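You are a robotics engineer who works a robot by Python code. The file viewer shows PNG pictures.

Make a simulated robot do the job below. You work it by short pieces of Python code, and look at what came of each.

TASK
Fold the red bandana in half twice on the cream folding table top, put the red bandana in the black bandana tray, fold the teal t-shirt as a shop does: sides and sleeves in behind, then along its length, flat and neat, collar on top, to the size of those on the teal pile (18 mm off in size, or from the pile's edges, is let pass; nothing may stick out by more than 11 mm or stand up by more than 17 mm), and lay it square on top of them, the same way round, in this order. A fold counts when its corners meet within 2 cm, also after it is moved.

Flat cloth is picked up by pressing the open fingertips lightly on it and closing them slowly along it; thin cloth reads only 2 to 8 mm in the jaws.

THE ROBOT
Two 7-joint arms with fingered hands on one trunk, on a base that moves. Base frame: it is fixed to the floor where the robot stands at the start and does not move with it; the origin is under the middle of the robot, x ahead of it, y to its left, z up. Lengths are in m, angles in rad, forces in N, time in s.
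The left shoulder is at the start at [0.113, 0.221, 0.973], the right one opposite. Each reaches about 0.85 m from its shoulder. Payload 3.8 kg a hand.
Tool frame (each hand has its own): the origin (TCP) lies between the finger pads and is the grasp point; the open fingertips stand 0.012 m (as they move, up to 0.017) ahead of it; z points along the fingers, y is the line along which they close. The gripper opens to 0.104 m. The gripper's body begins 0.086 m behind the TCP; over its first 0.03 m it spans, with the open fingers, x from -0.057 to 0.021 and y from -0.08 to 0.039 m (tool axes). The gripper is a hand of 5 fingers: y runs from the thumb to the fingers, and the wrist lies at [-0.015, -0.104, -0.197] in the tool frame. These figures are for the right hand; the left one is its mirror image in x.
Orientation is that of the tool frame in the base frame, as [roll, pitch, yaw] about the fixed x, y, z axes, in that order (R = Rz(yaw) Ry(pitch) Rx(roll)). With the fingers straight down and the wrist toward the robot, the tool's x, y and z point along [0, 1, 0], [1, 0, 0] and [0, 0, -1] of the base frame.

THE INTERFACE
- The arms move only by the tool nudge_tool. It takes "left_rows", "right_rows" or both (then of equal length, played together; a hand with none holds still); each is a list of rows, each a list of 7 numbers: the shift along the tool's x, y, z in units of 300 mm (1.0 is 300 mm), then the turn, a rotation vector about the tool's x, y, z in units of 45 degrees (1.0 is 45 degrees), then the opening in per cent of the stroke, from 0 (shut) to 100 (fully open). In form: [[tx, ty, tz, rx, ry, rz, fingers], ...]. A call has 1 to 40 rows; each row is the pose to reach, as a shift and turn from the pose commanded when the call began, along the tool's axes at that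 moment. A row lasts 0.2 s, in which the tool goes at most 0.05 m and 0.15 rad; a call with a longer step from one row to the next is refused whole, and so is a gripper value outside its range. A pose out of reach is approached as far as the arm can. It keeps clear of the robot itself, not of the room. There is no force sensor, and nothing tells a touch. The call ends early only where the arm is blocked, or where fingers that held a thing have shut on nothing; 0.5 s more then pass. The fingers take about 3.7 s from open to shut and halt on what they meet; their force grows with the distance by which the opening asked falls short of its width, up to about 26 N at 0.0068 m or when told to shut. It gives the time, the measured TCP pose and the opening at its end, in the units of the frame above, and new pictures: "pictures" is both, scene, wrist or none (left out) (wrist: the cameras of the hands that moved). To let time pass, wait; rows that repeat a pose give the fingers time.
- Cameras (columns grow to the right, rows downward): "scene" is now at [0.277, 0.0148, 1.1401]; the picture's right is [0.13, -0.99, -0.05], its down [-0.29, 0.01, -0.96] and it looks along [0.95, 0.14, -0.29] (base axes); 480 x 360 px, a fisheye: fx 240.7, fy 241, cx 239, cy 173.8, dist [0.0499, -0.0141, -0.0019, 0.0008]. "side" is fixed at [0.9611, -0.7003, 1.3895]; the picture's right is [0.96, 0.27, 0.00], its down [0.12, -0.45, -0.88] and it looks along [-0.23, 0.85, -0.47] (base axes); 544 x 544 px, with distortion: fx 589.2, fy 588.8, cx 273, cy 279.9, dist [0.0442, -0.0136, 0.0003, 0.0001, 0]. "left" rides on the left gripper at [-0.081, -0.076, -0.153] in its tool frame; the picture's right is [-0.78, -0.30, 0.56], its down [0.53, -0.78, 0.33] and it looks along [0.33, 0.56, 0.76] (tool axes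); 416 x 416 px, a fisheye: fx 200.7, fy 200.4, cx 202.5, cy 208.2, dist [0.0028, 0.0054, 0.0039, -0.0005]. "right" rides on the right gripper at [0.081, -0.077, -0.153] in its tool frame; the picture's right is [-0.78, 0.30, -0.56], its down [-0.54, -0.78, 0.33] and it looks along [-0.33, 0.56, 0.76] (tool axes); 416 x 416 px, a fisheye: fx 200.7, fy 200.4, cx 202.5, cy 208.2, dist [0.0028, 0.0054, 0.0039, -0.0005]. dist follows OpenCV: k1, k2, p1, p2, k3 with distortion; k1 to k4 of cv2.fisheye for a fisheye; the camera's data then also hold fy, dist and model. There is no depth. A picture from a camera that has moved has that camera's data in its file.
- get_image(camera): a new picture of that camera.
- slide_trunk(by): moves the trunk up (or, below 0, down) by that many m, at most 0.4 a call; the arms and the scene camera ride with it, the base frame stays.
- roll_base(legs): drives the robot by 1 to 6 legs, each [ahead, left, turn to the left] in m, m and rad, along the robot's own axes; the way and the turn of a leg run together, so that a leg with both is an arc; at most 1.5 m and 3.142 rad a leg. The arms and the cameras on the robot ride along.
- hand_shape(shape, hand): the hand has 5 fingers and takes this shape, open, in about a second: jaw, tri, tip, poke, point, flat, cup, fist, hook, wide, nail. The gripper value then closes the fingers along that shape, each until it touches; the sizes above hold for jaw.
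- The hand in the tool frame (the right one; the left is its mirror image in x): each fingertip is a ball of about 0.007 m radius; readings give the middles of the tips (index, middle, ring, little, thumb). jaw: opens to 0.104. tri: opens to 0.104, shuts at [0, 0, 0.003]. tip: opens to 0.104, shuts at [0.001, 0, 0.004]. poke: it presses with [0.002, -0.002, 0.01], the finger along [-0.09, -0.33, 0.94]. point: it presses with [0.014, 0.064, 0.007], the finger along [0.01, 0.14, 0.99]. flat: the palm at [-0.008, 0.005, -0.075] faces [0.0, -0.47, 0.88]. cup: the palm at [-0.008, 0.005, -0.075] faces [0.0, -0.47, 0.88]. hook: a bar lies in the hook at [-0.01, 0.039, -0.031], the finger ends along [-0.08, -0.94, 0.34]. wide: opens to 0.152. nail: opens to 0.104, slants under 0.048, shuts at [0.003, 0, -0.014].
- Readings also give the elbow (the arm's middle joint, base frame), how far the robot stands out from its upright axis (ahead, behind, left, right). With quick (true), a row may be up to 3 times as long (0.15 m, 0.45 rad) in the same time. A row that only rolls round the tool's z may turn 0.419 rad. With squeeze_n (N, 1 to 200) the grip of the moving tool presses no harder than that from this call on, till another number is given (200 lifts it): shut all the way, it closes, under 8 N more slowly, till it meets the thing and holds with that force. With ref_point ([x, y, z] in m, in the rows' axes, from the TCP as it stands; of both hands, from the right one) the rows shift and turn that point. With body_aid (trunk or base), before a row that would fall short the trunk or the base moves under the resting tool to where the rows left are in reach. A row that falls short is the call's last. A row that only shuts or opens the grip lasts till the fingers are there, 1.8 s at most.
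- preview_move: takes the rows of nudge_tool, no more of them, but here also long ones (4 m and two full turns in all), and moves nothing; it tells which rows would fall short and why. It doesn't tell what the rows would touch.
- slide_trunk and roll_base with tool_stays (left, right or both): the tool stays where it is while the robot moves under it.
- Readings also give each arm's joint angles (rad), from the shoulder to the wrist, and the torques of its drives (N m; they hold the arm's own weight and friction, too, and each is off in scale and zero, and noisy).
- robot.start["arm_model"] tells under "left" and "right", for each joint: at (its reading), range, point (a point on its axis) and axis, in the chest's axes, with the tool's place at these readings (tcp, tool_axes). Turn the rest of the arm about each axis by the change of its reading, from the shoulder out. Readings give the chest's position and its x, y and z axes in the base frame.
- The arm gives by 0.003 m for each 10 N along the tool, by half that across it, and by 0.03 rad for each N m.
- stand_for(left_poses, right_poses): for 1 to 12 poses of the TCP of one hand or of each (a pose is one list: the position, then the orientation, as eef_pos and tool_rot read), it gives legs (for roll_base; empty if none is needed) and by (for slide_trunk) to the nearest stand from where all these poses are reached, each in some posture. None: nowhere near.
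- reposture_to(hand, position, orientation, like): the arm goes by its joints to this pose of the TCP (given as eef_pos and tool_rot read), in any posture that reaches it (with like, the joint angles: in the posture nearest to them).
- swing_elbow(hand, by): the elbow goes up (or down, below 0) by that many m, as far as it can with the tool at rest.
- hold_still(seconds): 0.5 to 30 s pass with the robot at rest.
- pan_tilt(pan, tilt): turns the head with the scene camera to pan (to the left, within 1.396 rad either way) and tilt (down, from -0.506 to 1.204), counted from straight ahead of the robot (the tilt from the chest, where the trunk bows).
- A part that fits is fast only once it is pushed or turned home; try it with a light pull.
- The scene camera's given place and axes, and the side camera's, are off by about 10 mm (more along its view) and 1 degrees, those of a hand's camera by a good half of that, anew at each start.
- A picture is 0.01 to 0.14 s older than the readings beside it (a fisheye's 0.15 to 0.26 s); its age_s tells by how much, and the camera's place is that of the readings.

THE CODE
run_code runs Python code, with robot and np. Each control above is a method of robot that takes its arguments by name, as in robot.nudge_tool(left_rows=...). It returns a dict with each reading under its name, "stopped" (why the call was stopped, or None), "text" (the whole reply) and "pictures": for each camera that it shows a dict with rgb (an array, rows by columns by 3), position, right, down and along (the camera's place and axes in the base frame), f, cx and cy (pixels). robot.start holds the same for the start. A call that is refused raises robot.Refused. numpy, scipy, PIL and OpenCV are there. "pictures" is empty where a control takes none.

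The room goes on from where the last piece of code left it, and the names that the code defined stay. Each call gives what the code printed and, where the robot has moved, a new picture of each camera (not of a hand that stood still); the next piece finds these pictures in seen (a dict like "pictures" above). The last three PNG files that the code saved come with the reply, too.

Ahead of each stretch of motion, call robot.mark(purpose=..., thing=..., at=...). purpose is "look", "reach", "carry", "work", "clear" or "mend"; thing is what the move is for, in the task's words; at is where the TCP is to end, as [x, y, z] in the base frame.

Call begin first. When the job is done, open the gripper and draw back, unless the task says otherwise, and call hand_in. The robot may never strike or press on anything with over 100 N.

Request:
begin()

```text
The code runs in /workdir/runs/start0.
time_s: 0.0
left_eef_pos: [0.4251, 0.2919, 1.0315]
left_tool_rot: [3.133, -0.003, 1.567]
left_finger_gap: 0.1036
left_shape: jaw
left_fingertips: [[-0.0059, 0.0581, 0.0037], [0.0117, 0.0596, 0.0042], [0.0278, 0.0602, -0.0001], [0.0432, 0.0571, -0.019], [0.0003, -0.0591, 0.002]]
left_joint angles: [2.686, 1.442, -1.415, 2.187, 1.723, -1.761, 0.756]
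left_joint torques: [4.6, -7.1, 4.74, -2.39, -0.5, 0.54, 0.02]
left_elbow: [0.1591, 0.5072, 1.021]
right_eef_pos: [0.4753, -0.0929, 1.0516]
right_tool_rot: [3.141, 0.0, 1.564]
right_finger_gap: 0.1036
right_shape: jaw
right_fingertips: [[0.0062, 0.0574, 0.0028], [-0.0108, 0.0592, 0.0038], [-0.0278, 0.0591, 0.0006], [-0.0432, 0.0566, -0.0197], [-0.0001, -0.0586, 0.0021]]
right_joint angles: [2.637, 0.759, -1.433, 1.963, 1.669, -1.719, 1.22]
right_joint torques: [11.83, -1.33, 6.08, -2.77, -0.5, 0.59, -0.04]
right_elbow: [0.288, -0.4012, 1.1249]
trunk travel left (down, up): [-0.078, 0.379]
robot x, y, heading: [0.0036, 0.0018, 0.001]
stands out: [0.55, 0.33, 0.58, 0.47]
chest position: [0.0756, 0.0002, 0.9874]
chest axes: [[0.9315, 0.0, -0.3637], [0.0, 1.0, -0.0001], [0.3637, 0.0, 0.9315]]
head pan, tilt: [0.143, -0.073]
at 0 s; pictures: scene, right, left, side
```

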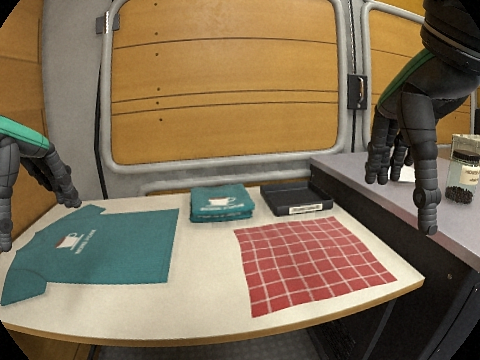

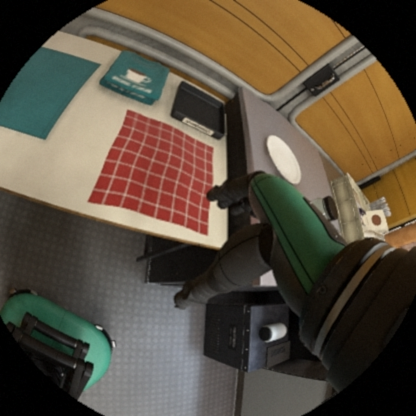

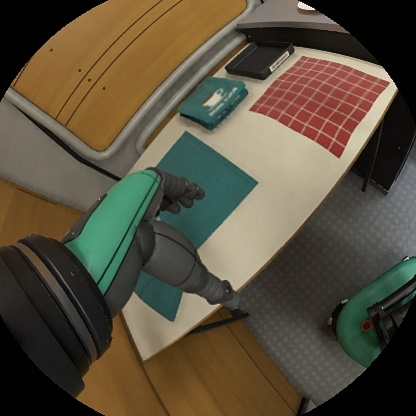

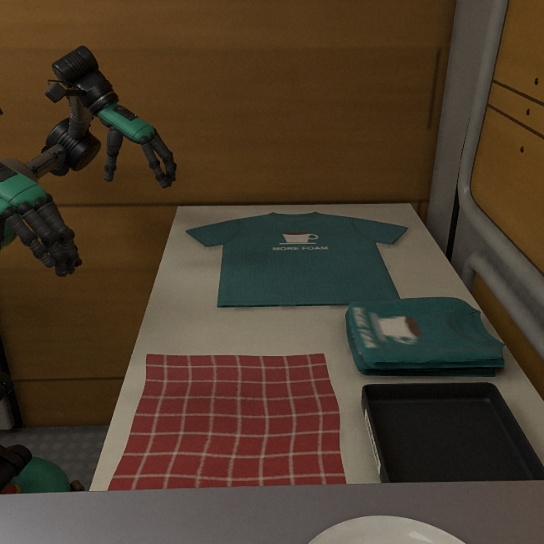

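```python
import numpy as np, cv2, json
from PIL import Image
S=robot.start
print(S.keys())
for k,v in S['pictures'].items():
    print(k,{a:(b if a!='rgb' else b.shape) for a,b in v.items()})
print(json.dumps(S['arm_model'],default=lambda o:o.tolist() if hasattr(o,'tolist') else str(o)))
def up(p,name,s=3,box=None):
    im=Image.fromarray(p['rgb'] if isinstance(p,dict) else p)
    if box: im=im.crop(box)
    im=im.resize((int(im.width*s),int(im.height*s)),Image.BICUBIC); im.save(name)
up(S['pictures']['scene'],'scene0.png',3)
up(S['pictures']['side'],'side0.png',2.5)
print(S['text'])
```

```text
dict_keys(['stopped', 'text', 'time_s', 'left_eef_pos', 'left_tool_rot', 'left_finger_gap', 'left_shape', 'left_fingertips', 'left_joint angles', 'left_joint torques', 'left_elbow', 'right_eef_pos', 'right_tool_rot', 'right_finger_gap', 'right_shape', 'right_fingertips', 'right_joint angles', 'right_joint torques', 'right_elbow', 'trunk travel left (down, up)', 'robot x, y, heading', 'stands out', 'chest position', 'chest axes', 'head pan, tilt', 'pictures', 'arm_model'])
scene {'position': array([0.277 , 0.0148, 1.1401]), 'right': array([ 0.1335, -0.9897, -0.0521]), 'down': array([-0.295 ,  0.0105, -0.9554]), 'along': array([ 0.9461,  0.1429, -0.2906]), 'f': 240.7, 'cx': 239.0, 'cy': 173.8, 'fy': 241.0, 'dist': array([ 0.0499, -0.0141, -0.0019,  0.0008]), 'model': 'fisheye', 'age_s': 0.21, 'rgb': (360, 480, 3)}
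right {'position': array([ 0.3992, -0.0111,  1.2042]), 'right': array([ 0.2925, -0.7781,  0.556 ]), 'down': array([-0.7796, -0.5307, -0.3325]), 'along': array([ 0.5537, -0.3362, -0.7618]), 'f': 200.7, 'cx': 202.5, 'cy': 208.2, 'fy': 200.4, 'dist': array([ 0.0028,  0.0054,  0.0039, -0.0005]), 'model': 'fisheye', 'age_s': 0.234, 'rgb': (416, 416, 3)}
left {'position': array([0.3465, 0.2092, 1.1834]), 'right': array([-0.2931, -0.7735, -0.562 ]), 'down': array([-0.7728,  0.5378, -0.3371]), 'along': array([ 0.5629,  0.3355, -0.7553]), 'f': 200.7, 'cx': 202.5, 'cy': 208.2, 'fy': 200.4, 'dist': array([ 0.0028,  0.0054,  0.0039, -0.0005]), 'model': 'fisheye', 'age_s': 0.246, 'rgb': (416, 416, 3)}
side {'position': array([ 0.9611, -0.7003,  1.3895]), 'right': array([0.9642, 0.2652, 0.    ]), 'down': array([ 0.1236, -0.4493, -0.8848]), 'along': array([-0.2347,  0.8531, -0.466 ]), 'f': 589.2, 'cx': 273.0, 'cy': 279.9, 'fy': 588.8, 'dist': array([ 0.0442, -0.0136,  0.0003,  0.0001,  0.    ]), 'model': 'radial', 'age_s': 0.059, 'rgb': (544, 544, 3)}
{"left": {"at": [2.68641, 1.44164, -1.41633, 2.18655, 1.72247, -1.76156, 0.7559], "range": [[-1.15192, 2.96706], [-0.40143, 2.56563], [-2.56563, 2.56563], [0.03491, 2.51327], [-2.86234, 2.86234], [-2.00713, 2.00713], [-3.00197, 3.00197]], "point": [[0.0396, 0.152, 0.0002], [0.0396, 0.221, 0.0002], [0.0446, 0.3079, 0.0103], [0.0648, 0.5069, 0.062], [0.0928, 0.4576, 0.1552], [0.1387, 0.3067, 0.3129], [0.1857, 0.3067, 0.2844]], "axis": [[0.0, -1.0, -0.0001], [-0.8983, 0.0, 0.4394], [-0.0566, -0.9917, -0.1158], [0.9546, -0.0198, -0.2971], [-0.2059, 0.6767, -0.7068], [-0.3567, -0.7245, -0.5897], [-0.8556, 0.0, 0.5176]], "slides": [false, false, false, false, false, false, false], "tcp": [0.3089, 0.2918, 0.1685], "tool_axes": [[0.0023, 1.0, 0.0039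], [0.9283, -0.0036, 0.3718], [0.3718, 0.0027, -0.9283]]}, "right": {"at": [2.63719, 0.75835, -1.43257, 1.9635, 1.66906, -1.71932, 1.21946], "range": [[-1.15192, 2.96706], [-0.40143, 2.56563], [-2.56563, 2.56563], [0.03491, 2.51327], [-2.86234, 2.86234], [-2.00713, 2.00713], [-3.00197, 3.00197]], "point": [[0.0396, -0.1521, 0.0002], [0.0396, -0.2212, 0.0001], [0.0703, -0.2814, 0.0558], [0.1482, -0.4007, 0.2054], [0.1662, -0.314, 0.269], [0.1792, -0.1072, 0.3514], [0.226, -0.1074, 0.3225]], "axis": [[0.0, -1.0, -0.0001], [0.8756, 0.0, -0.483], [0.3506, -0.6878, 0.6356], [-0.913, -0.1, 0.3954], [0.0583, 0.9275, 0.3693], [0.4912, -0.3487, 0.7982], [0.8509, -0.0038, -0.5253]], "slides": [false, false, false, false, false, false, false], "tcp": [0.3483, -0.0929, 0.2056], "tool_axes": [[0.0058, 1.0, 0.0021], [0.9316, -0.0062, 0.3634], [0.3634, -0.0001, -0.9316]]}}
time_s: 0.0
left_eef_pos: [0.4251, 0.2919, 1.0315]
left_tool_rot: [3.133, -0.003, 1.567]
left_finger_gap: 0.1036
left_shape: jaw
left_fingertips: [[-0.0059, 0.0581, 0.0037], [0.0117, 0.0596, 0.0042], [0.0278, 0.0602, -0.0001], [0.0432, 0.0571, -0.019], [0.0003, -0.0591, 0.002]]
left_joint angles: [2.686, 1.442, -1.415, 2.187, 1.723, -1.761, 0.756]
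left_joint torques: [4.6, -7.1, 4.74, -2.39, -0.5, 0.54, 0.02]
left_elbow: [0.1591, 0.5072, 1.021]
right_eef_pos: [0.4753, -0.0929, 1.0516]
right_tool_rot: [3.141, 0.0, 1.564]
right_finger_gap: 0.1036
right_shape: jaw
right_fingertips: [[0.0062, 0.0574, 0.0028], [-0.0108, 0.0592, 0.0038], [-0.0278, 0.0591, 0.0006], [-0.0432, 0.0566, -0.0197], [-0.0001, -0.0586, 0.0021]]
right_joint angles: [2.637, 0.759, -1.433, 1.963, 1.669, -1.719, 1.22]
right_joint torques: [11.83, -1.33, 6.08, -2.77, -0.5, 0.59, -0.04]
right_elbow: [0.288, -0.4012, 1.1249]
trunk travel left (down, up): [-0.078, 0.379]
robot x, y, heading: [0.0036, 0.0018, 0.001]
stands out: [0.55, 0.33, 0.58, 0.47]
chest position: [0.0756, 0.0002, 0.9874]
chest axes: [[0.9315, 0.0, -0.3637], [0.0, 1.0, -0.0001], [0.3637, 0.0, 0.9315]]
head pan, tilt: [0.143, -0.073]
at 0 s; pictures: scene0.png, side0.png
```

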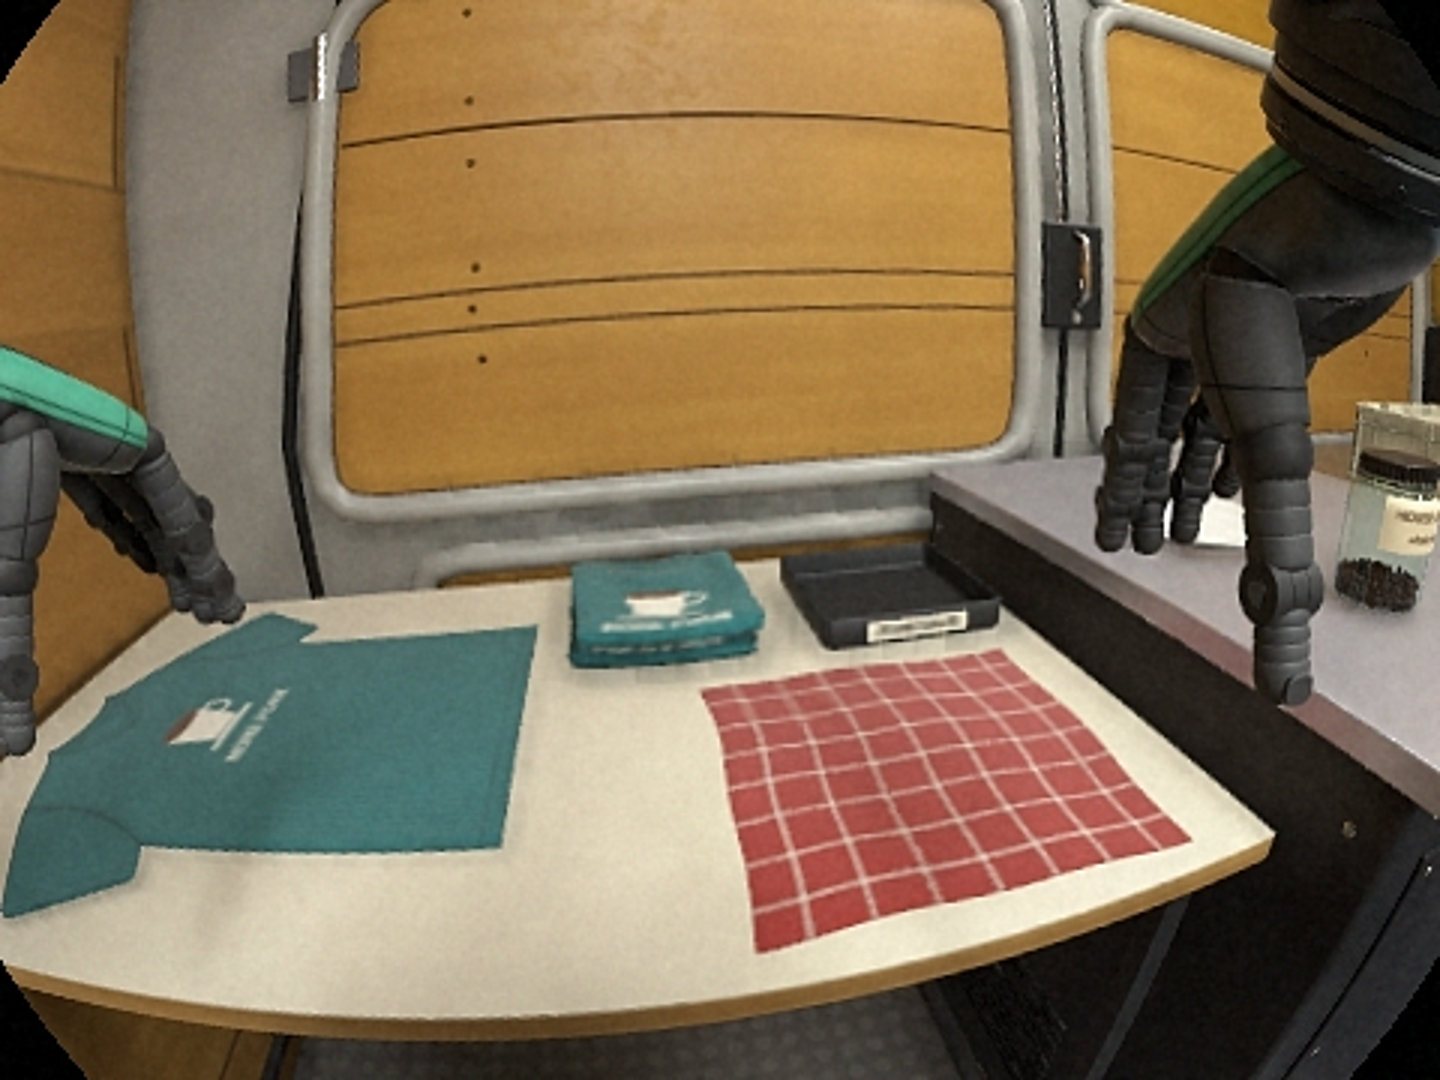

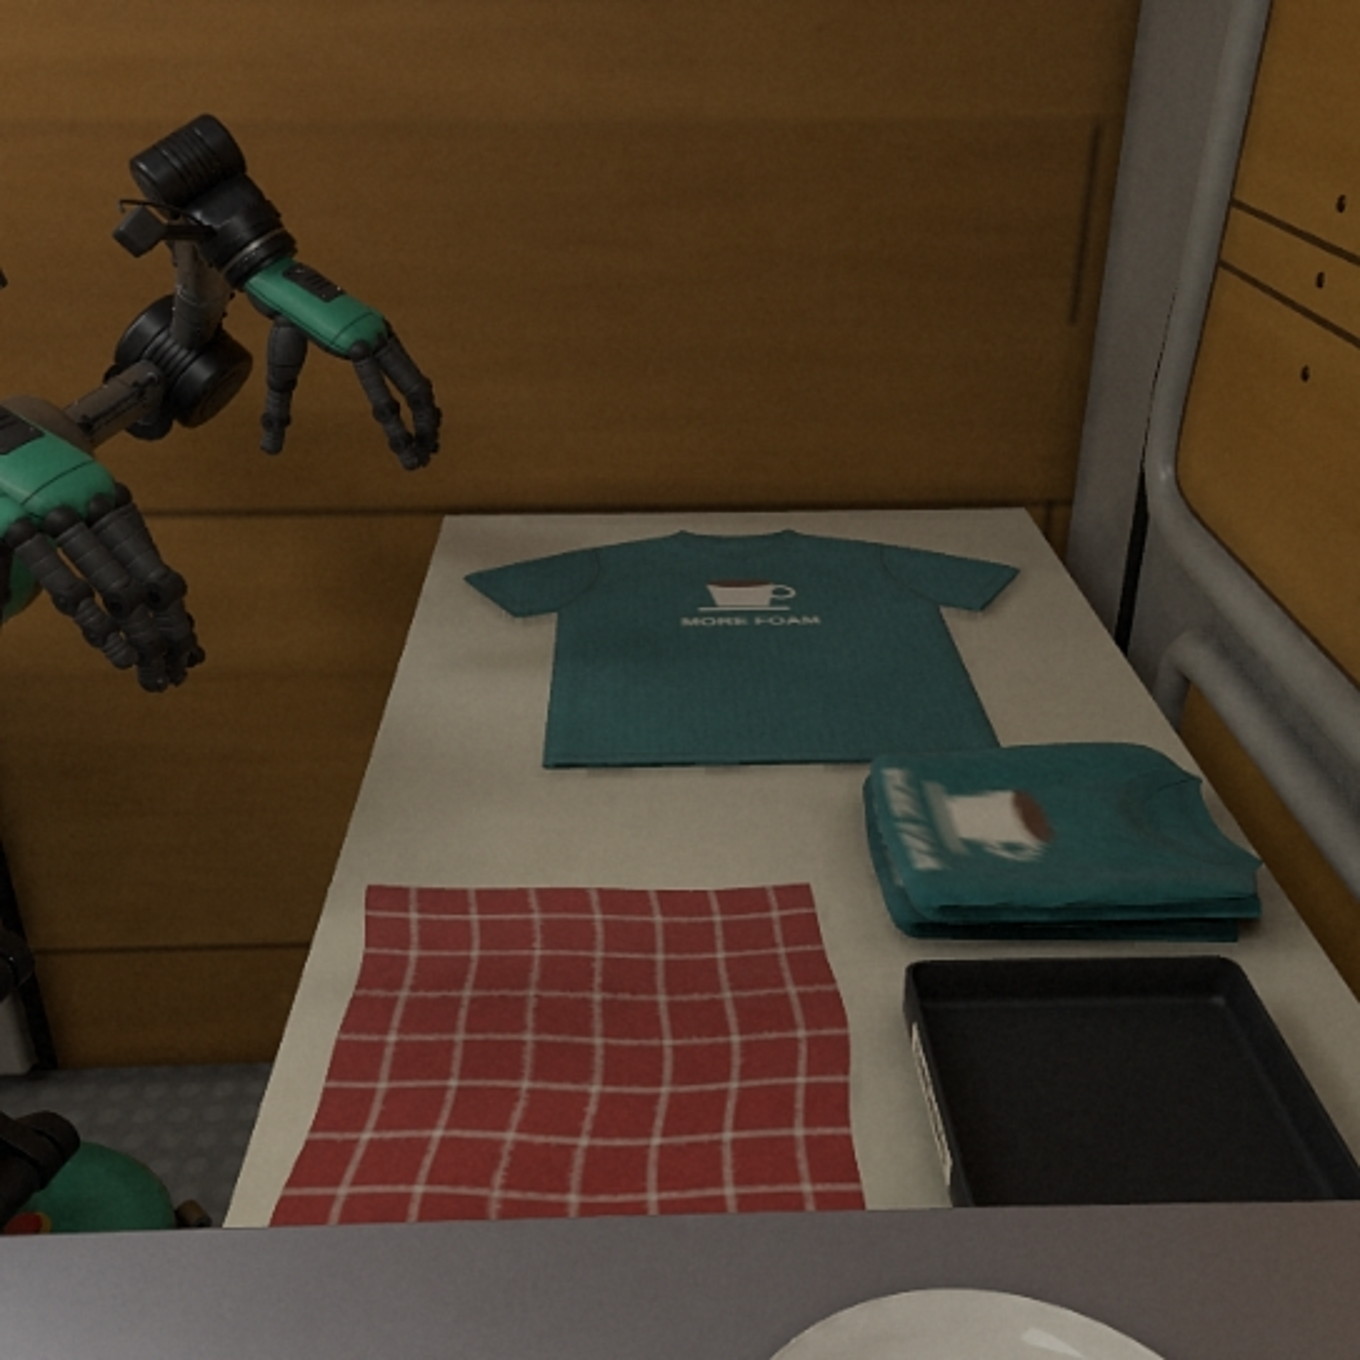

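```python
P0=S['pictures']
def bright(a,g=1.8): return np.clip(a.astype(float)*g,0,255).astype(np.uint8)
up(bright(P0['side']['rgb']),'a.png',6,(175,195,420,320))
up(bright(P0['side']['rgb']),'b.png',7,(335,280,520,390))
up(P0['scene'],'c.png',6,(0,175,270,320))
```

```text
at 0 s; pictures: a.png, b.png, c.png
```

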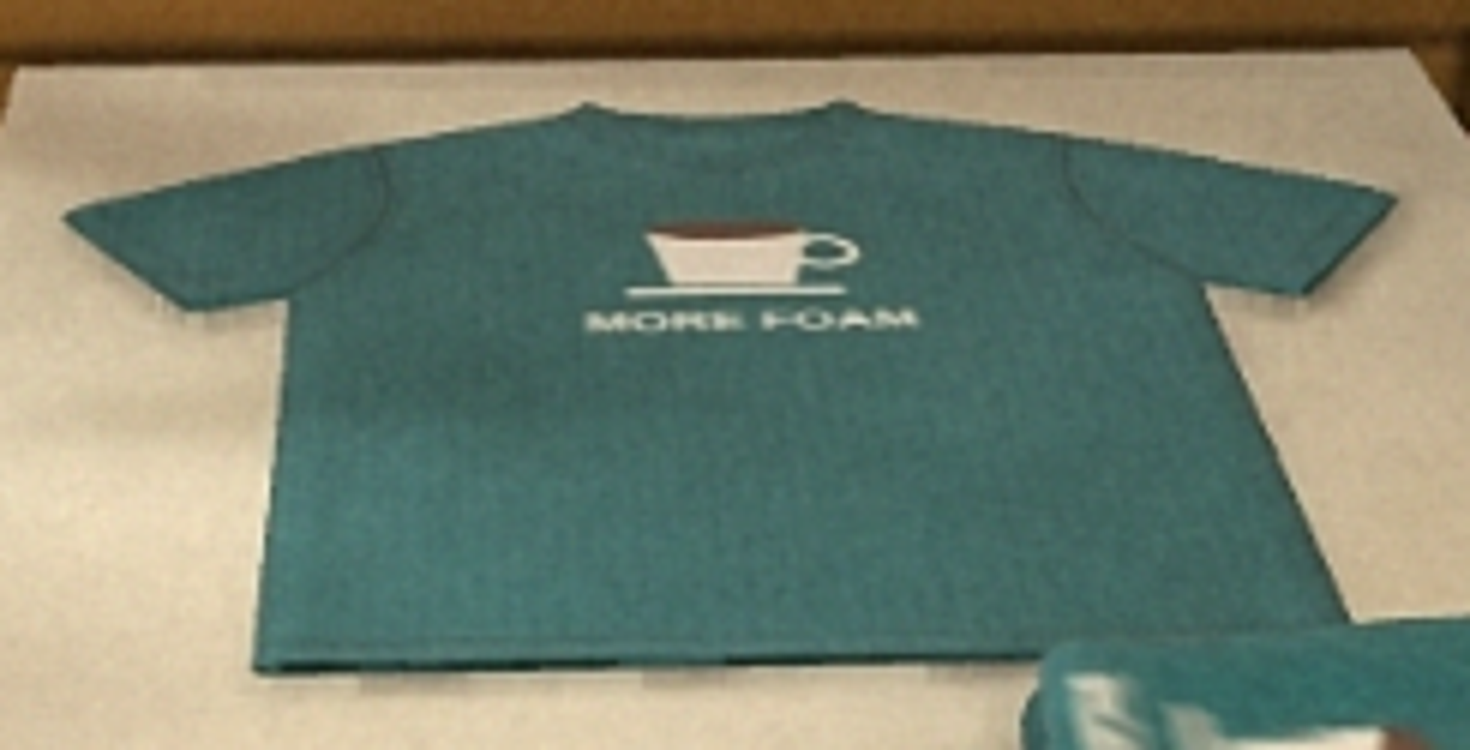

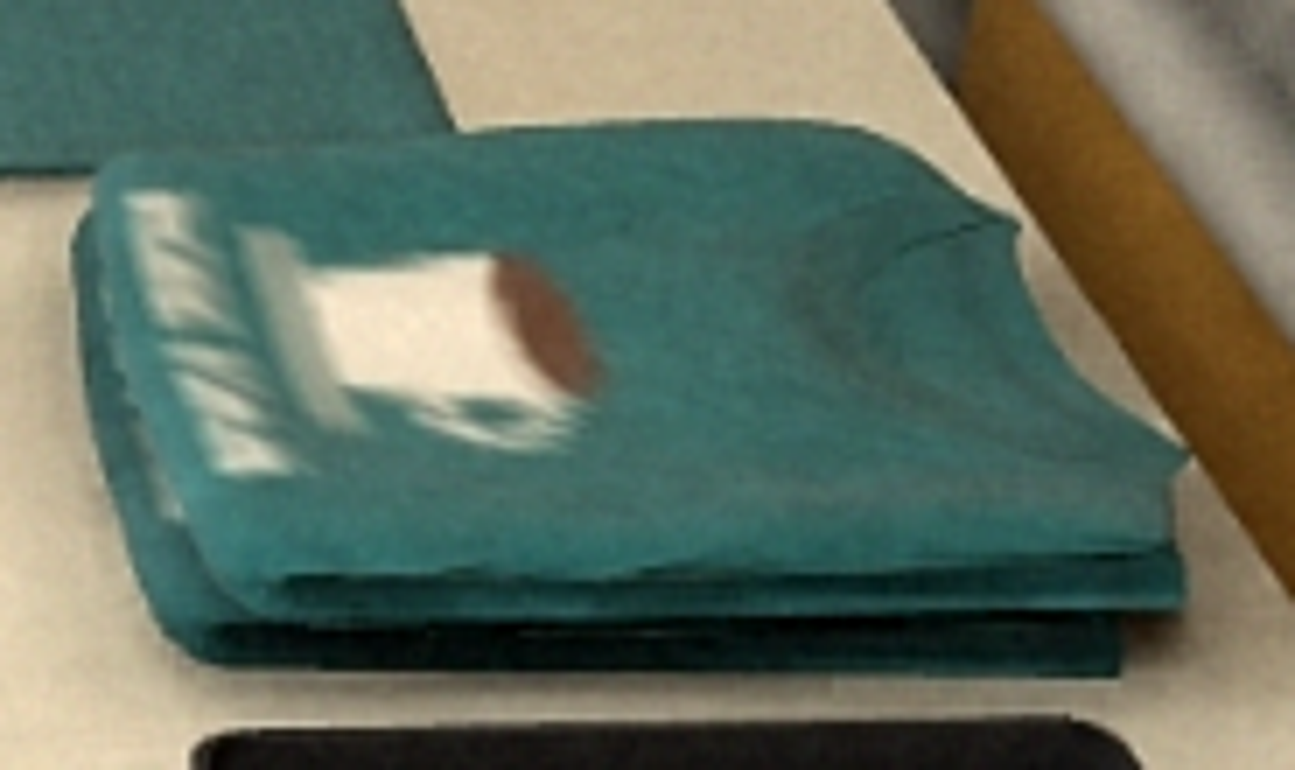

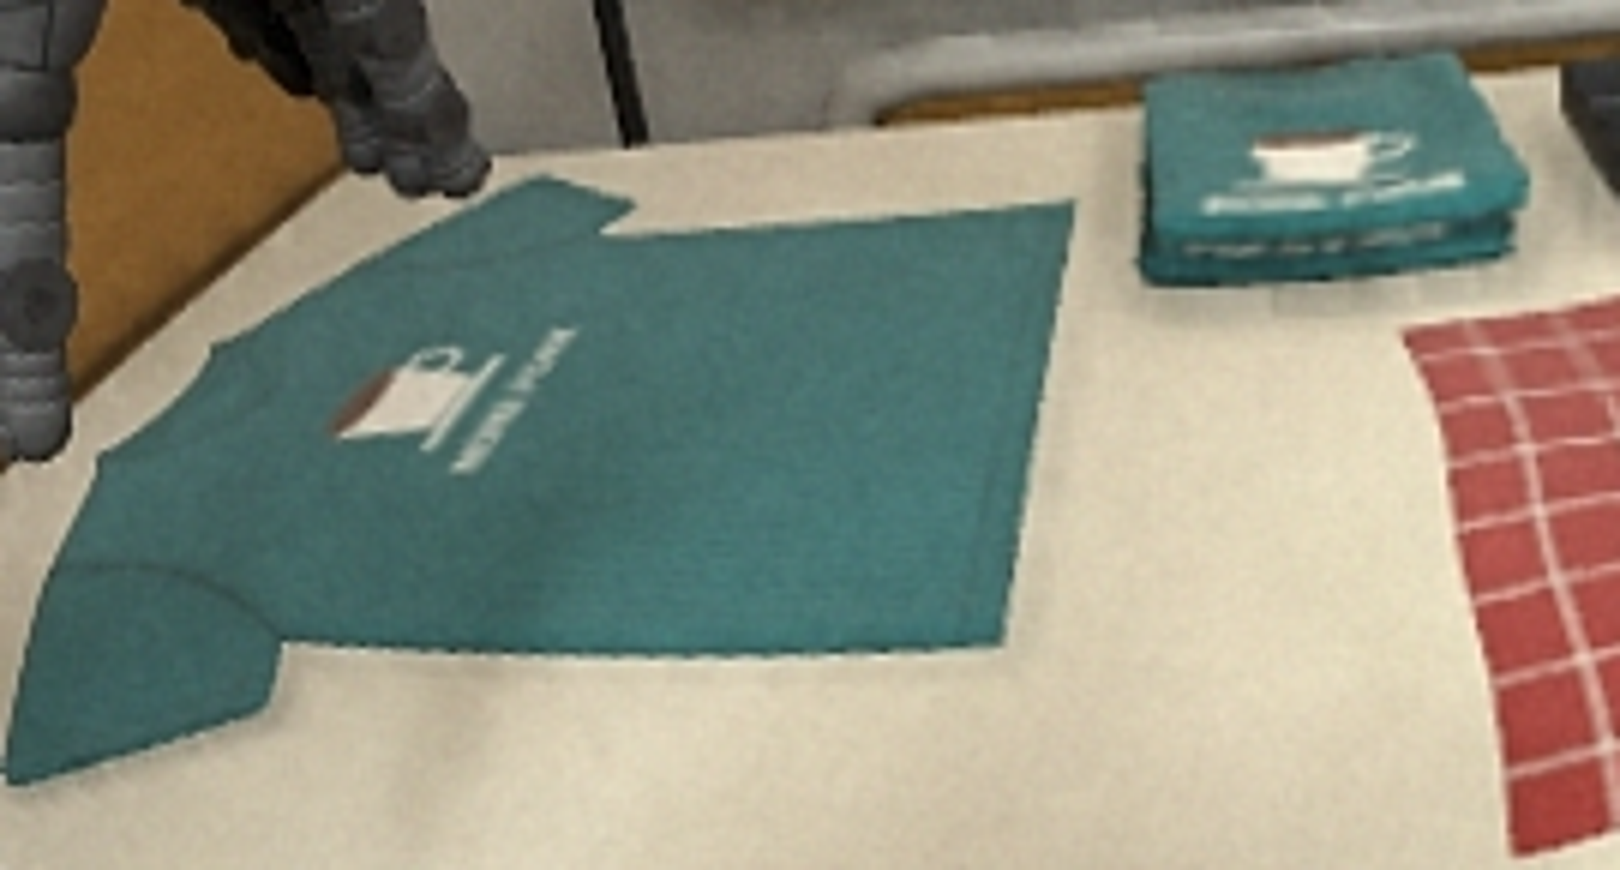

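```python
up(P0['right'],'a.png',5,(0,0,260,260))
up(P0['left'],'b.png',4,(90,20,416,380))
```

```text
at 0 s; pictures: a.png, b.png
```

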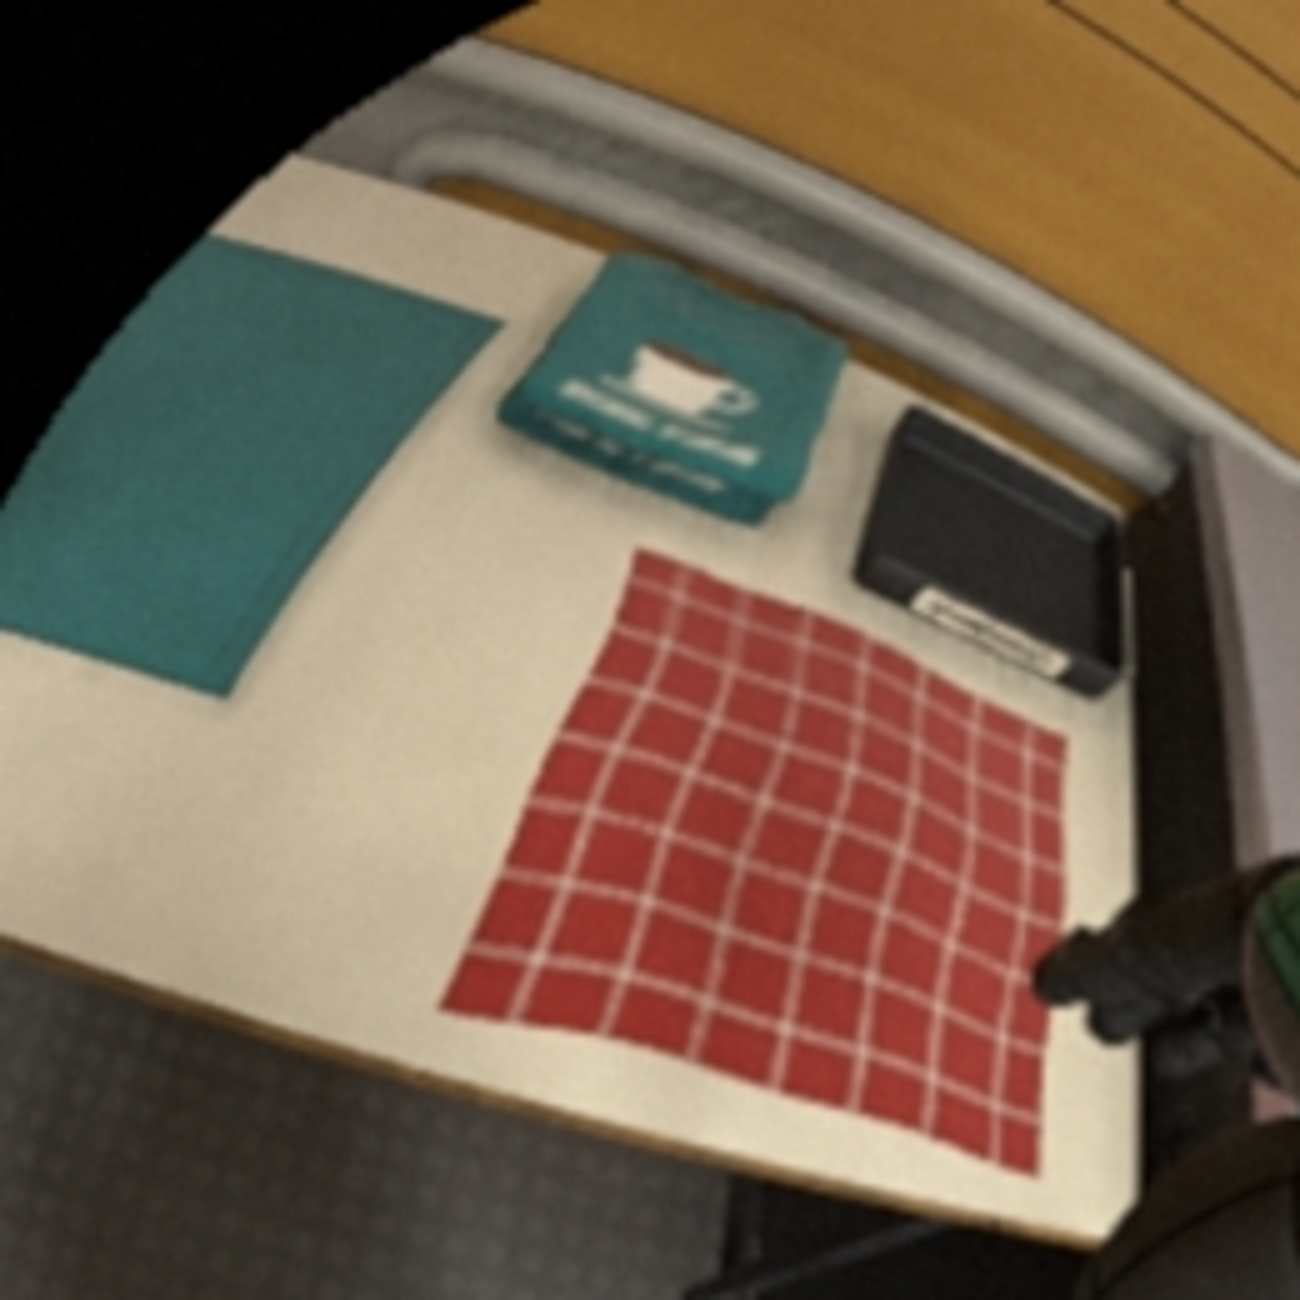

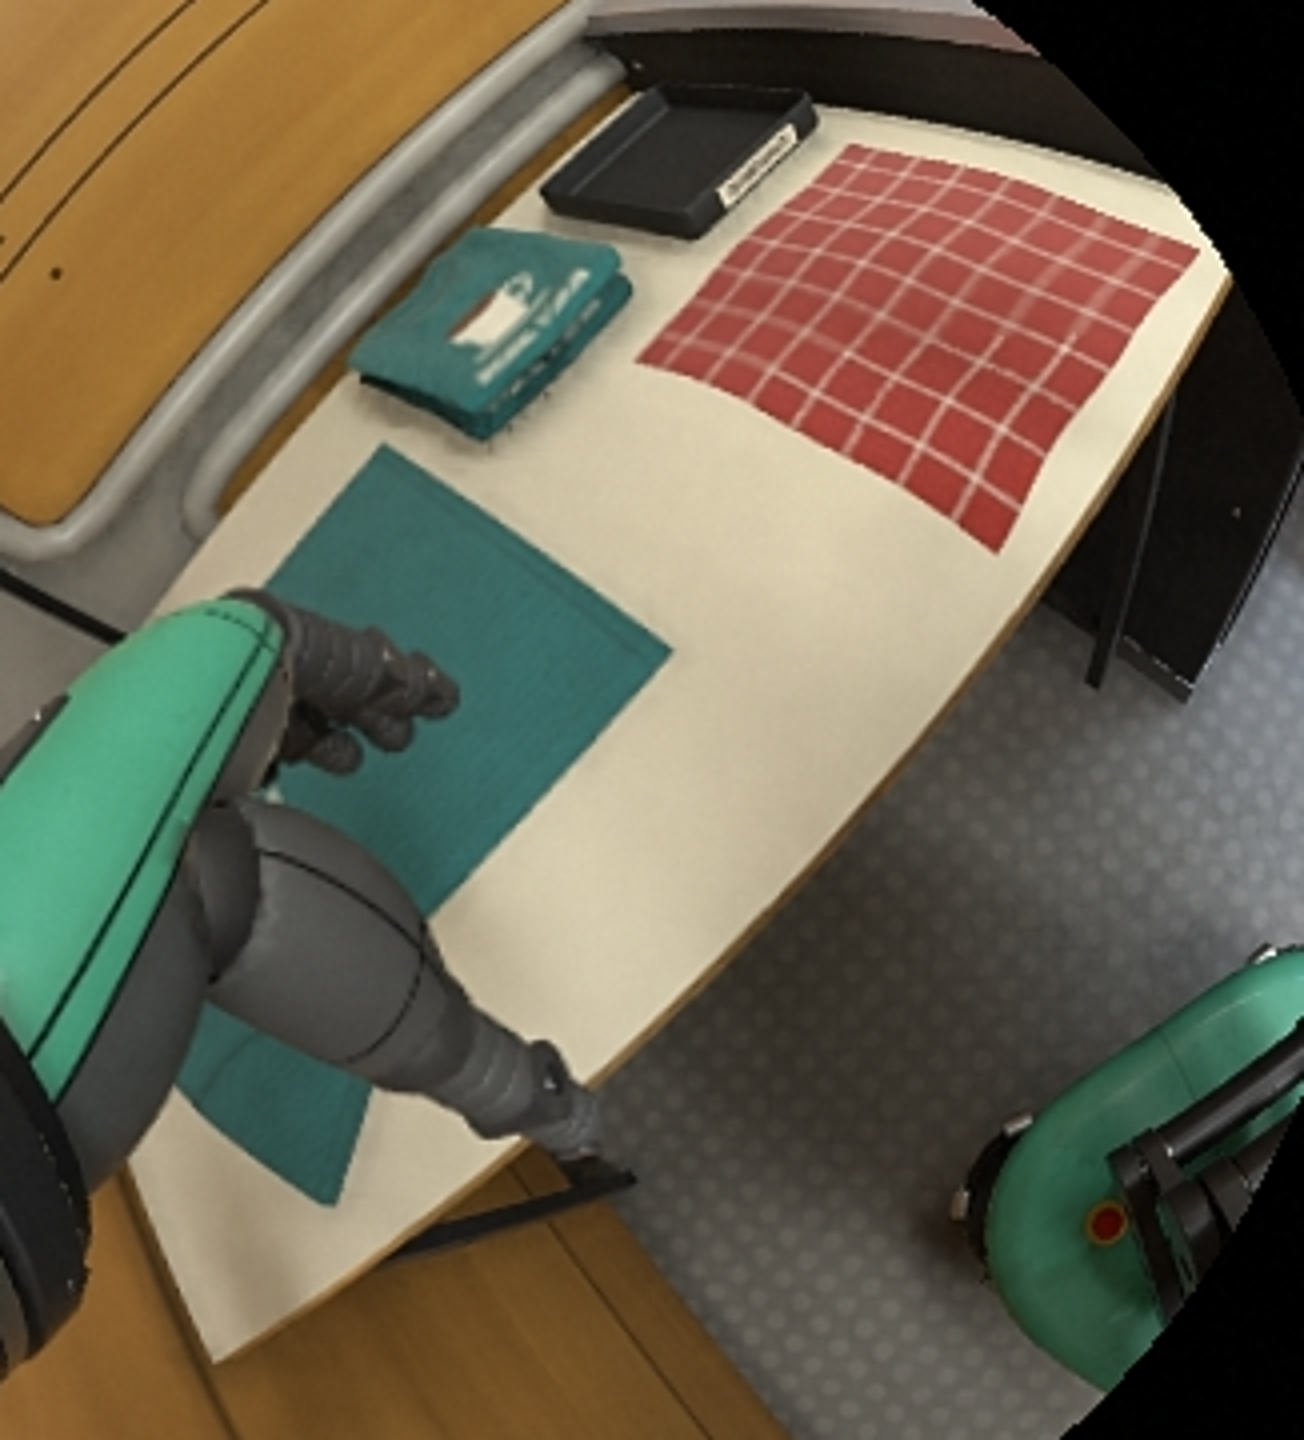

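```python
from scipy.spatial.transform import Rotation as Rot
from scipy.optimize import least_squares
def camR(c): 
    R=np.array([c['right'],c['down'],c['along']]).T
    U,_,Vt=np.linalg.svd(R); return U@Vt
def proj(c,X,R=None,p=None):
    X=np.atleast_2d(np.asarray(X,float))
    R=camR(c) if R is None else R; p=np.asarray(c['position']) if p is None else p
    Y=(X-p)@R
    d=np.asarray(c['dist'])
    if c['model']=='fisheye':
        r=np.hypot(Y[:,0],Y[:,1]); th=np.arctan2(r,Y[:,2])
        td=th*(1+d[0]*th**2+d[1]*th**4+d[2]*th**6+d[3]*th**8)
        s=td/np.maximum(r,1e-12); x=Y[:,0]*s; y=Y[:,1]*s
    else:
        a=Y[:,0]/Y[:,2]; b=Y[:,1]/Y[:,2]; r2=a*a+b*b
        k=1+d[0]*r2+d[1]*r2**2+d[4]*r2**3
        x=a*k+2*d[2]*a*b+d[3]*(r2+2*a*a); y=b*k+d[2]*(r2+2*b*b)+2*d[3]*a*b
    return np.stack([c['f']*x+c['cx'],c['fy']*y+c['cy']],1)
def ray(c,uv):
    K=np.array([[c['f'],0,c['cx']],[0,c['fy'],c['cy']],[0,0,1.]])
    d=np.asarray(c['dist'],float)
    if c['model']=='fisheye':
        x=(uv[0]-c['cx'])/c['f']; y=(uv[1]-c['cy'])/c['fy']; td=np.hypot(x,y); th=td
        for _ in range(20):
            th=td/(1+d[0]*th**2+d[1]*th**4+d[2]*th**6+d[3]*th**8)
        v=np.array([np.sin(th)*x/max(td,1e-12),np.sin(th)*y/max(td,1e-12),np.cos(th)])
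    else:
        q=cv2.undistortPoints(np.array([[uv]],float),K,d)[0,0]; v=np.array([q[0],q[1],1]); v/=np.linalg.norm(v)
    return camR(c)@v
def onz(c,uv,z):
    v=ray(c,uv); p=np.asarray(c['position']); return p+v*(z-p[2])/v[2]
def tri(obs):
    A=np.zeros((3,3)); b=np.zeros(3)
    for c,uv in obs:
        v=ray(c,uv); M=np.eye(3)-np.outer(v,v); A+=M; b+=M@np.asarray(c['position'])
    return np.linalg.solve(A,b)
def z2o(pt,s,o=(0,0)): return (o[0]+(pt[0]+.5)/s-.5,o[1]+(pt[1]+.5)/s-.5)
O={'scene':{},'side':{},'right':{},'left':{}}
for k,v in dict(bNL=(757,953),bFL=(701,690),bFR=(1001,649),bNR=(1193,839),tNR=(1275,833)).items(): O['scene'][k]=z2o(v,3)
for k,v in dict(HN=(1004,645),HF=(1076,201),AN=(283,643),AF=(600,234),SNb=(268,712),SNt=(5,785),SFb=(637,203),SFt=(545,174),CN=(97,456),CF=(211,345)).items(): O['scene'][k]=z2o(v,6,(0,175))
for k,v in dict(bNL=(366,884),bFL=(810,883)).items(): O['side'][k]=z2o(v,2.5)
for k,v in dict(HN=(252,668),AN=(288,298),SNb=(190,310),SNt=(63,217),CN=(586,101),CF=(843,99),SFt=(1398,199),SFb=(1307,295),AF=(1205,287),tNL=(18,68),tFL=(1410,47)).items(): O['side'][k]=z2o(v,6,(175,195))
for k,v in dict(bNL=(438,1008),bFL=(638,547),bFR=(1068,737),bNR=(1038,1178),HN=(228,698),HF=(505,320)).items(): O['right'][k]=z2o(v,5)
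for k,v in dict(bNL=(999,554),bFL=(635,361),bFR=(848,143),bNR=(1201,250),HN=(674,651),HF=(385,442),SNt=(332,1207),tNL=(215,1362)).items(): O['left'][k]=z2o(v,4,(90,20))
names=sorted({k for c in O for k in O[c]})
for n in names:
    ob=[(P0[c],O[c][n]) for c in O if n in O[c]]
    if len(ob)>1: print(n,len(ob),tri(ob).round(4))
cams=list(O)
def unpack(x):
    zt=x[0]; C={}
    for i,c in enumerate(cams):
        d=x[1+6*i:7+6*i]; R0=camR(P0[c])
        C[c]=(R0@Rot.from_rotvec(d[3:]).as_matrix(),P0[c]['position']+R0@d[:3])
    pts={n:np.r_[x[25+2*j:27+2*j],zt+(0 if n[0]=='t' else 0.001 if n[0]=='b' else 0.004)] for j,n in enumerate(names)}
    return zt,C,pts
def res(x):
    zt,C,pts=unpack(x); r=[]
    for i,c in enumerate(cams):
        for n,uv in O[c].items(): r+=list((proj(P0[c],pts[n],*C[c])[0]-uv)/0.5)
        k=1 if c in('scene','side') else 0.6
        d=x[1+6*i:7+6*i]; r+=list(d[:3]/(np.array([.006,.006,.01])*k))+list(d[3:]/(0.01*k))
    return np.array(r)
x0=np.zeros(25+2*len(names)); x0[0]=0.75
for j,n in enumerate(names):
    c=[c for c in O if n in O[c]][0]; x0[25+2*j:27+2*j]=onz(P0[c],O[c][n],0.75)[:2]
sol=least_squares(res,x0); zt,C0,pts0=unpack(sol.x)
cov=np.linalg.inv(sol.jac.T@sol.jac)
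print('zt',zt,np.sqrt(cov[0,0]),'cost',sol.cost)
for i,c in enumerate(cams): print(c,sol.x[1+6*i:7+6*i].round(4))
for n in names: print(n,pts0[n].round(4))
print(np.round(sol.fun,1))
```

```text
AF 2 [0.8575 0.581  0.8258]
AN 2 [0.5161 0.4785 0.8263]
CF 2 [0.6821 0.7316 0.83  ]
CN 2 [0.5751 0.6968 0.8309]
HF 3 [0.9183 0.3188 0.8275]
HN 4 [0.597  0.2222 0.8162]
SFb 2 [0.8965 0.5825 0.8268]
SFt 2 [0.9237 0.6802 0.8296]
SNb 2 [0.4847 0.4545 0.827 ]
SNt 3 [0.3995 0.5351 0.8258]
bFL 4 [0.8234 0.1278 0.8116]
bFR 3 [ 0.898  -0.1493  0.8193]
bNL 4 [0.5358 0.0496 0.8124]
bNR 3 [ 0.6139 -0.2236  0.8196]
tNL 2 [0.3124 0.6861 0.8225]
zt 0.8014151362512132 0.0043787020287864515 cost 14.484004677110061
scene [-0.0075  0.0081 -0.0031 -0.0025 -0.006  -0.011 ]
side [ 0.0042 -0.0009  0.0072 -0.0047  0.0044  0.0024]
right [ 0.0034  0.0035 -0.0053 -0.0068  0.0017  0.0061]
left [-0.0011 -0.0027  0.0038 -0.0065 -0.0013 -0.0023]
AF [0.8648 0.6092 0.8054]
AN [0.5161 0.5054 0.8054]
CF [0.6859 0.7706 0.8054]
CN [0.5759 0.7368 0.8054]
HF [0.9456 0.3349 0.8054]
HN [0.6012 0.2294 0.8054]
SFb [0.9047 0.6116 0.8054]
SFt [0.9333 0.7162 0.8054]
SNb [0.4839 0.4814 0.8054]
SNt [0.399  0.5587 0.8054]
bFL [0.8304 0.1326 0.8024]
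bFR [ 0.9191 -0.1554  0.8024]
bNL [0.5387 0.0531 0.8024]
bNR [ 0.6242 -0.2341  0.8024]
tFL [0.9258 0.9132 0.8014]
tNL [0.3109 0.7171 0.8014]
tNR [ 0.6209 -0.3017  0.8014]
[ 0.2  1.  -0.1 -0.4 -0.4 -1.1 -0.1  0.3 -0.  -0.  -0.2 -0.1  0.1 -0.1
  0.4 -0.3  0.3 -0.1 -0.2 -0.8  0.5  0.2  0.2  0.6 -0.6  0.7 -0.3 -0.2
 -0.   0.  -1.3  1.4 -0.3 -0.2 -0.6 -1.1  0.8  0.1 -0.2  0.1 -0.3 -0.1
 -0.3 -0.7 -0.4  0.6 -0.1 -1.1  0.1  0.5  0.   0.   0.3  0.7  0.1 -0.3
 -0.1 -0.4  0.1  0.7 -0.  -0.   0.7 -0.1  0.7 -0.5  0.4  0.2  0.2  0.6
  0.2 -0.2 -0.2  0.4  0.1  0.1 -0.7 -0.6  0.6  0.2  0.9  1.  -0.9 -1.1
  0.3  1.  -0.6  0.   0.   0.3  0.6  0.1 -0.2 -0.3  0.5 -0.9 -0.1  0.8
  0.1  0.1 -0.4  0.2 -0.3 -0.8  0.6 -1.1 -0.2 -0.4]
at 0 s; pictures: none, as the robot has not moved
```

```python
TH=np.arctan2(-(pts0['tNL'][0]-pts0['tNR'][0]),pts0['tNL'][1]-pts0['tNR'][1]); print(np.degrees(TH))
TH=np.radians(17.0)
RT=Rot.from_euler('z',TH).as_matrix()
def T2B(p): return RT@np.asarray(p,float)
def B2T(p): return RT.T@np.asarray(p,float)
for n in names: print(n,B2T(pts0[n]).round(4))
def fixcam(c,d):
    c=dict(c); R0=camR(c); R=R0@Rot.from_rotvec(d[3:]).as_matrix()
    c['position']=np.asarray(c['position'])+R0@d[:3]; c['right'],c['down'],c['along']=R.T; return c
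DC={c:sol.x[1+6*i:7+6*i].copy() for i,c in enumerate(cams)}
def top(c,z,ur=(0.45,1.2),vr=(-0.55,0.65),res=0.001,g=1.0,grid=0.05,name=None):
    us=np.arange(ur[1],ur[0],-res); vs=np.arange(vr[1],vr[0],-res)
    U,V=np.meshgrid(us,vs,indexing='ij')
    X=np.stack([U.ravel(),V.ravel(),np.full(U.size,z)],1)@RT.T
    uv=proj(c,X).astype(np.float32)
    im=cv2.remap(c['rgb'],uv[:,0].reshape(U.shape),uv[:,1].reshape(U.shape),cv2.INTER_CUBIC)
    im=bright(im,g).copy()
    if grid:
        ov=im.copy()
        for u in np.arange(np.ceil(ur[0]/grid)*grid,ur[1],grid):
            y=int(round((ur[1]-u)/res)); cv2.line(ov,(0,y),(im.shape[1],y),(255,255,0),1)
        for v in np.arange(np.ceil(vr[0]/grid)*grid,vr[1],grid):
            x=int(round((vr[1]-v)/res)); cv2.line(ov,(x,0),(x,im.shape[0]),(255,255,0),1)
        im=cv2.addWeighted(im,0.72,ov,0.28,0)
        for u in np.arange(np.ceil(ur[0]/grid)*grid,ur[1],grid):
            y=int(round((ur[1]-u)/res)); cv2.putText(im,'%.2f'%u,(2,y-2),0,0.4,(255,255,255),1)
        for v in np.arange(np.ceil(vr[0]/grid)*grid,vr[1],grid):
            x=int(round((vr[1]-v)/res)); cv2.putText(im,'%.2f'%v,(x+2,12),0,0.4,(255,255,255),1)
    if name: Image.fromarray(im).save(name)
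    return im
F0={c:fixcam(P0[c],DC[c]) for c in cams}
top(F0['side'],zt,g=1.7,name='a.png'); top(F0['scene'],zt,name='b.png'); top(F0['left'],zt,name='c.png');
```

```text
16.921304122136902
AF [1.0051 0.3297 0.8054]
AN [0.6413 0.3324 0.8054]
CF [0.8812 0.5364 0.8054]
CN [0.7661 0.5362 0.8054]
HF [1.0022 0.0438 0.8054]
HN [0.642  0.0436 0.8054]
SFb [1.044  0.3204 0.8054]
SFt [1.1019 0.412  0.8054]
SNb [0.6035 0.3189 0.8054]
SNt [0.5449 0.4177 0.8054]
bFL [ 0.8329 -0.116   0.8024]
bFR [ 0.8335 -0.4173  0.8024]
bNL [ 0.5307 -0.1067  0.8024]
bNR [ 0.5284 -0.4064  0.8024]
tFL [1.1523 0.6026 0.8014]
tNL [0.507  0.5949 0.8014]
tNR [ 0.5055 -0.47    0.8014]
at 0 s; pictures: a.png, b.png, c.png
```

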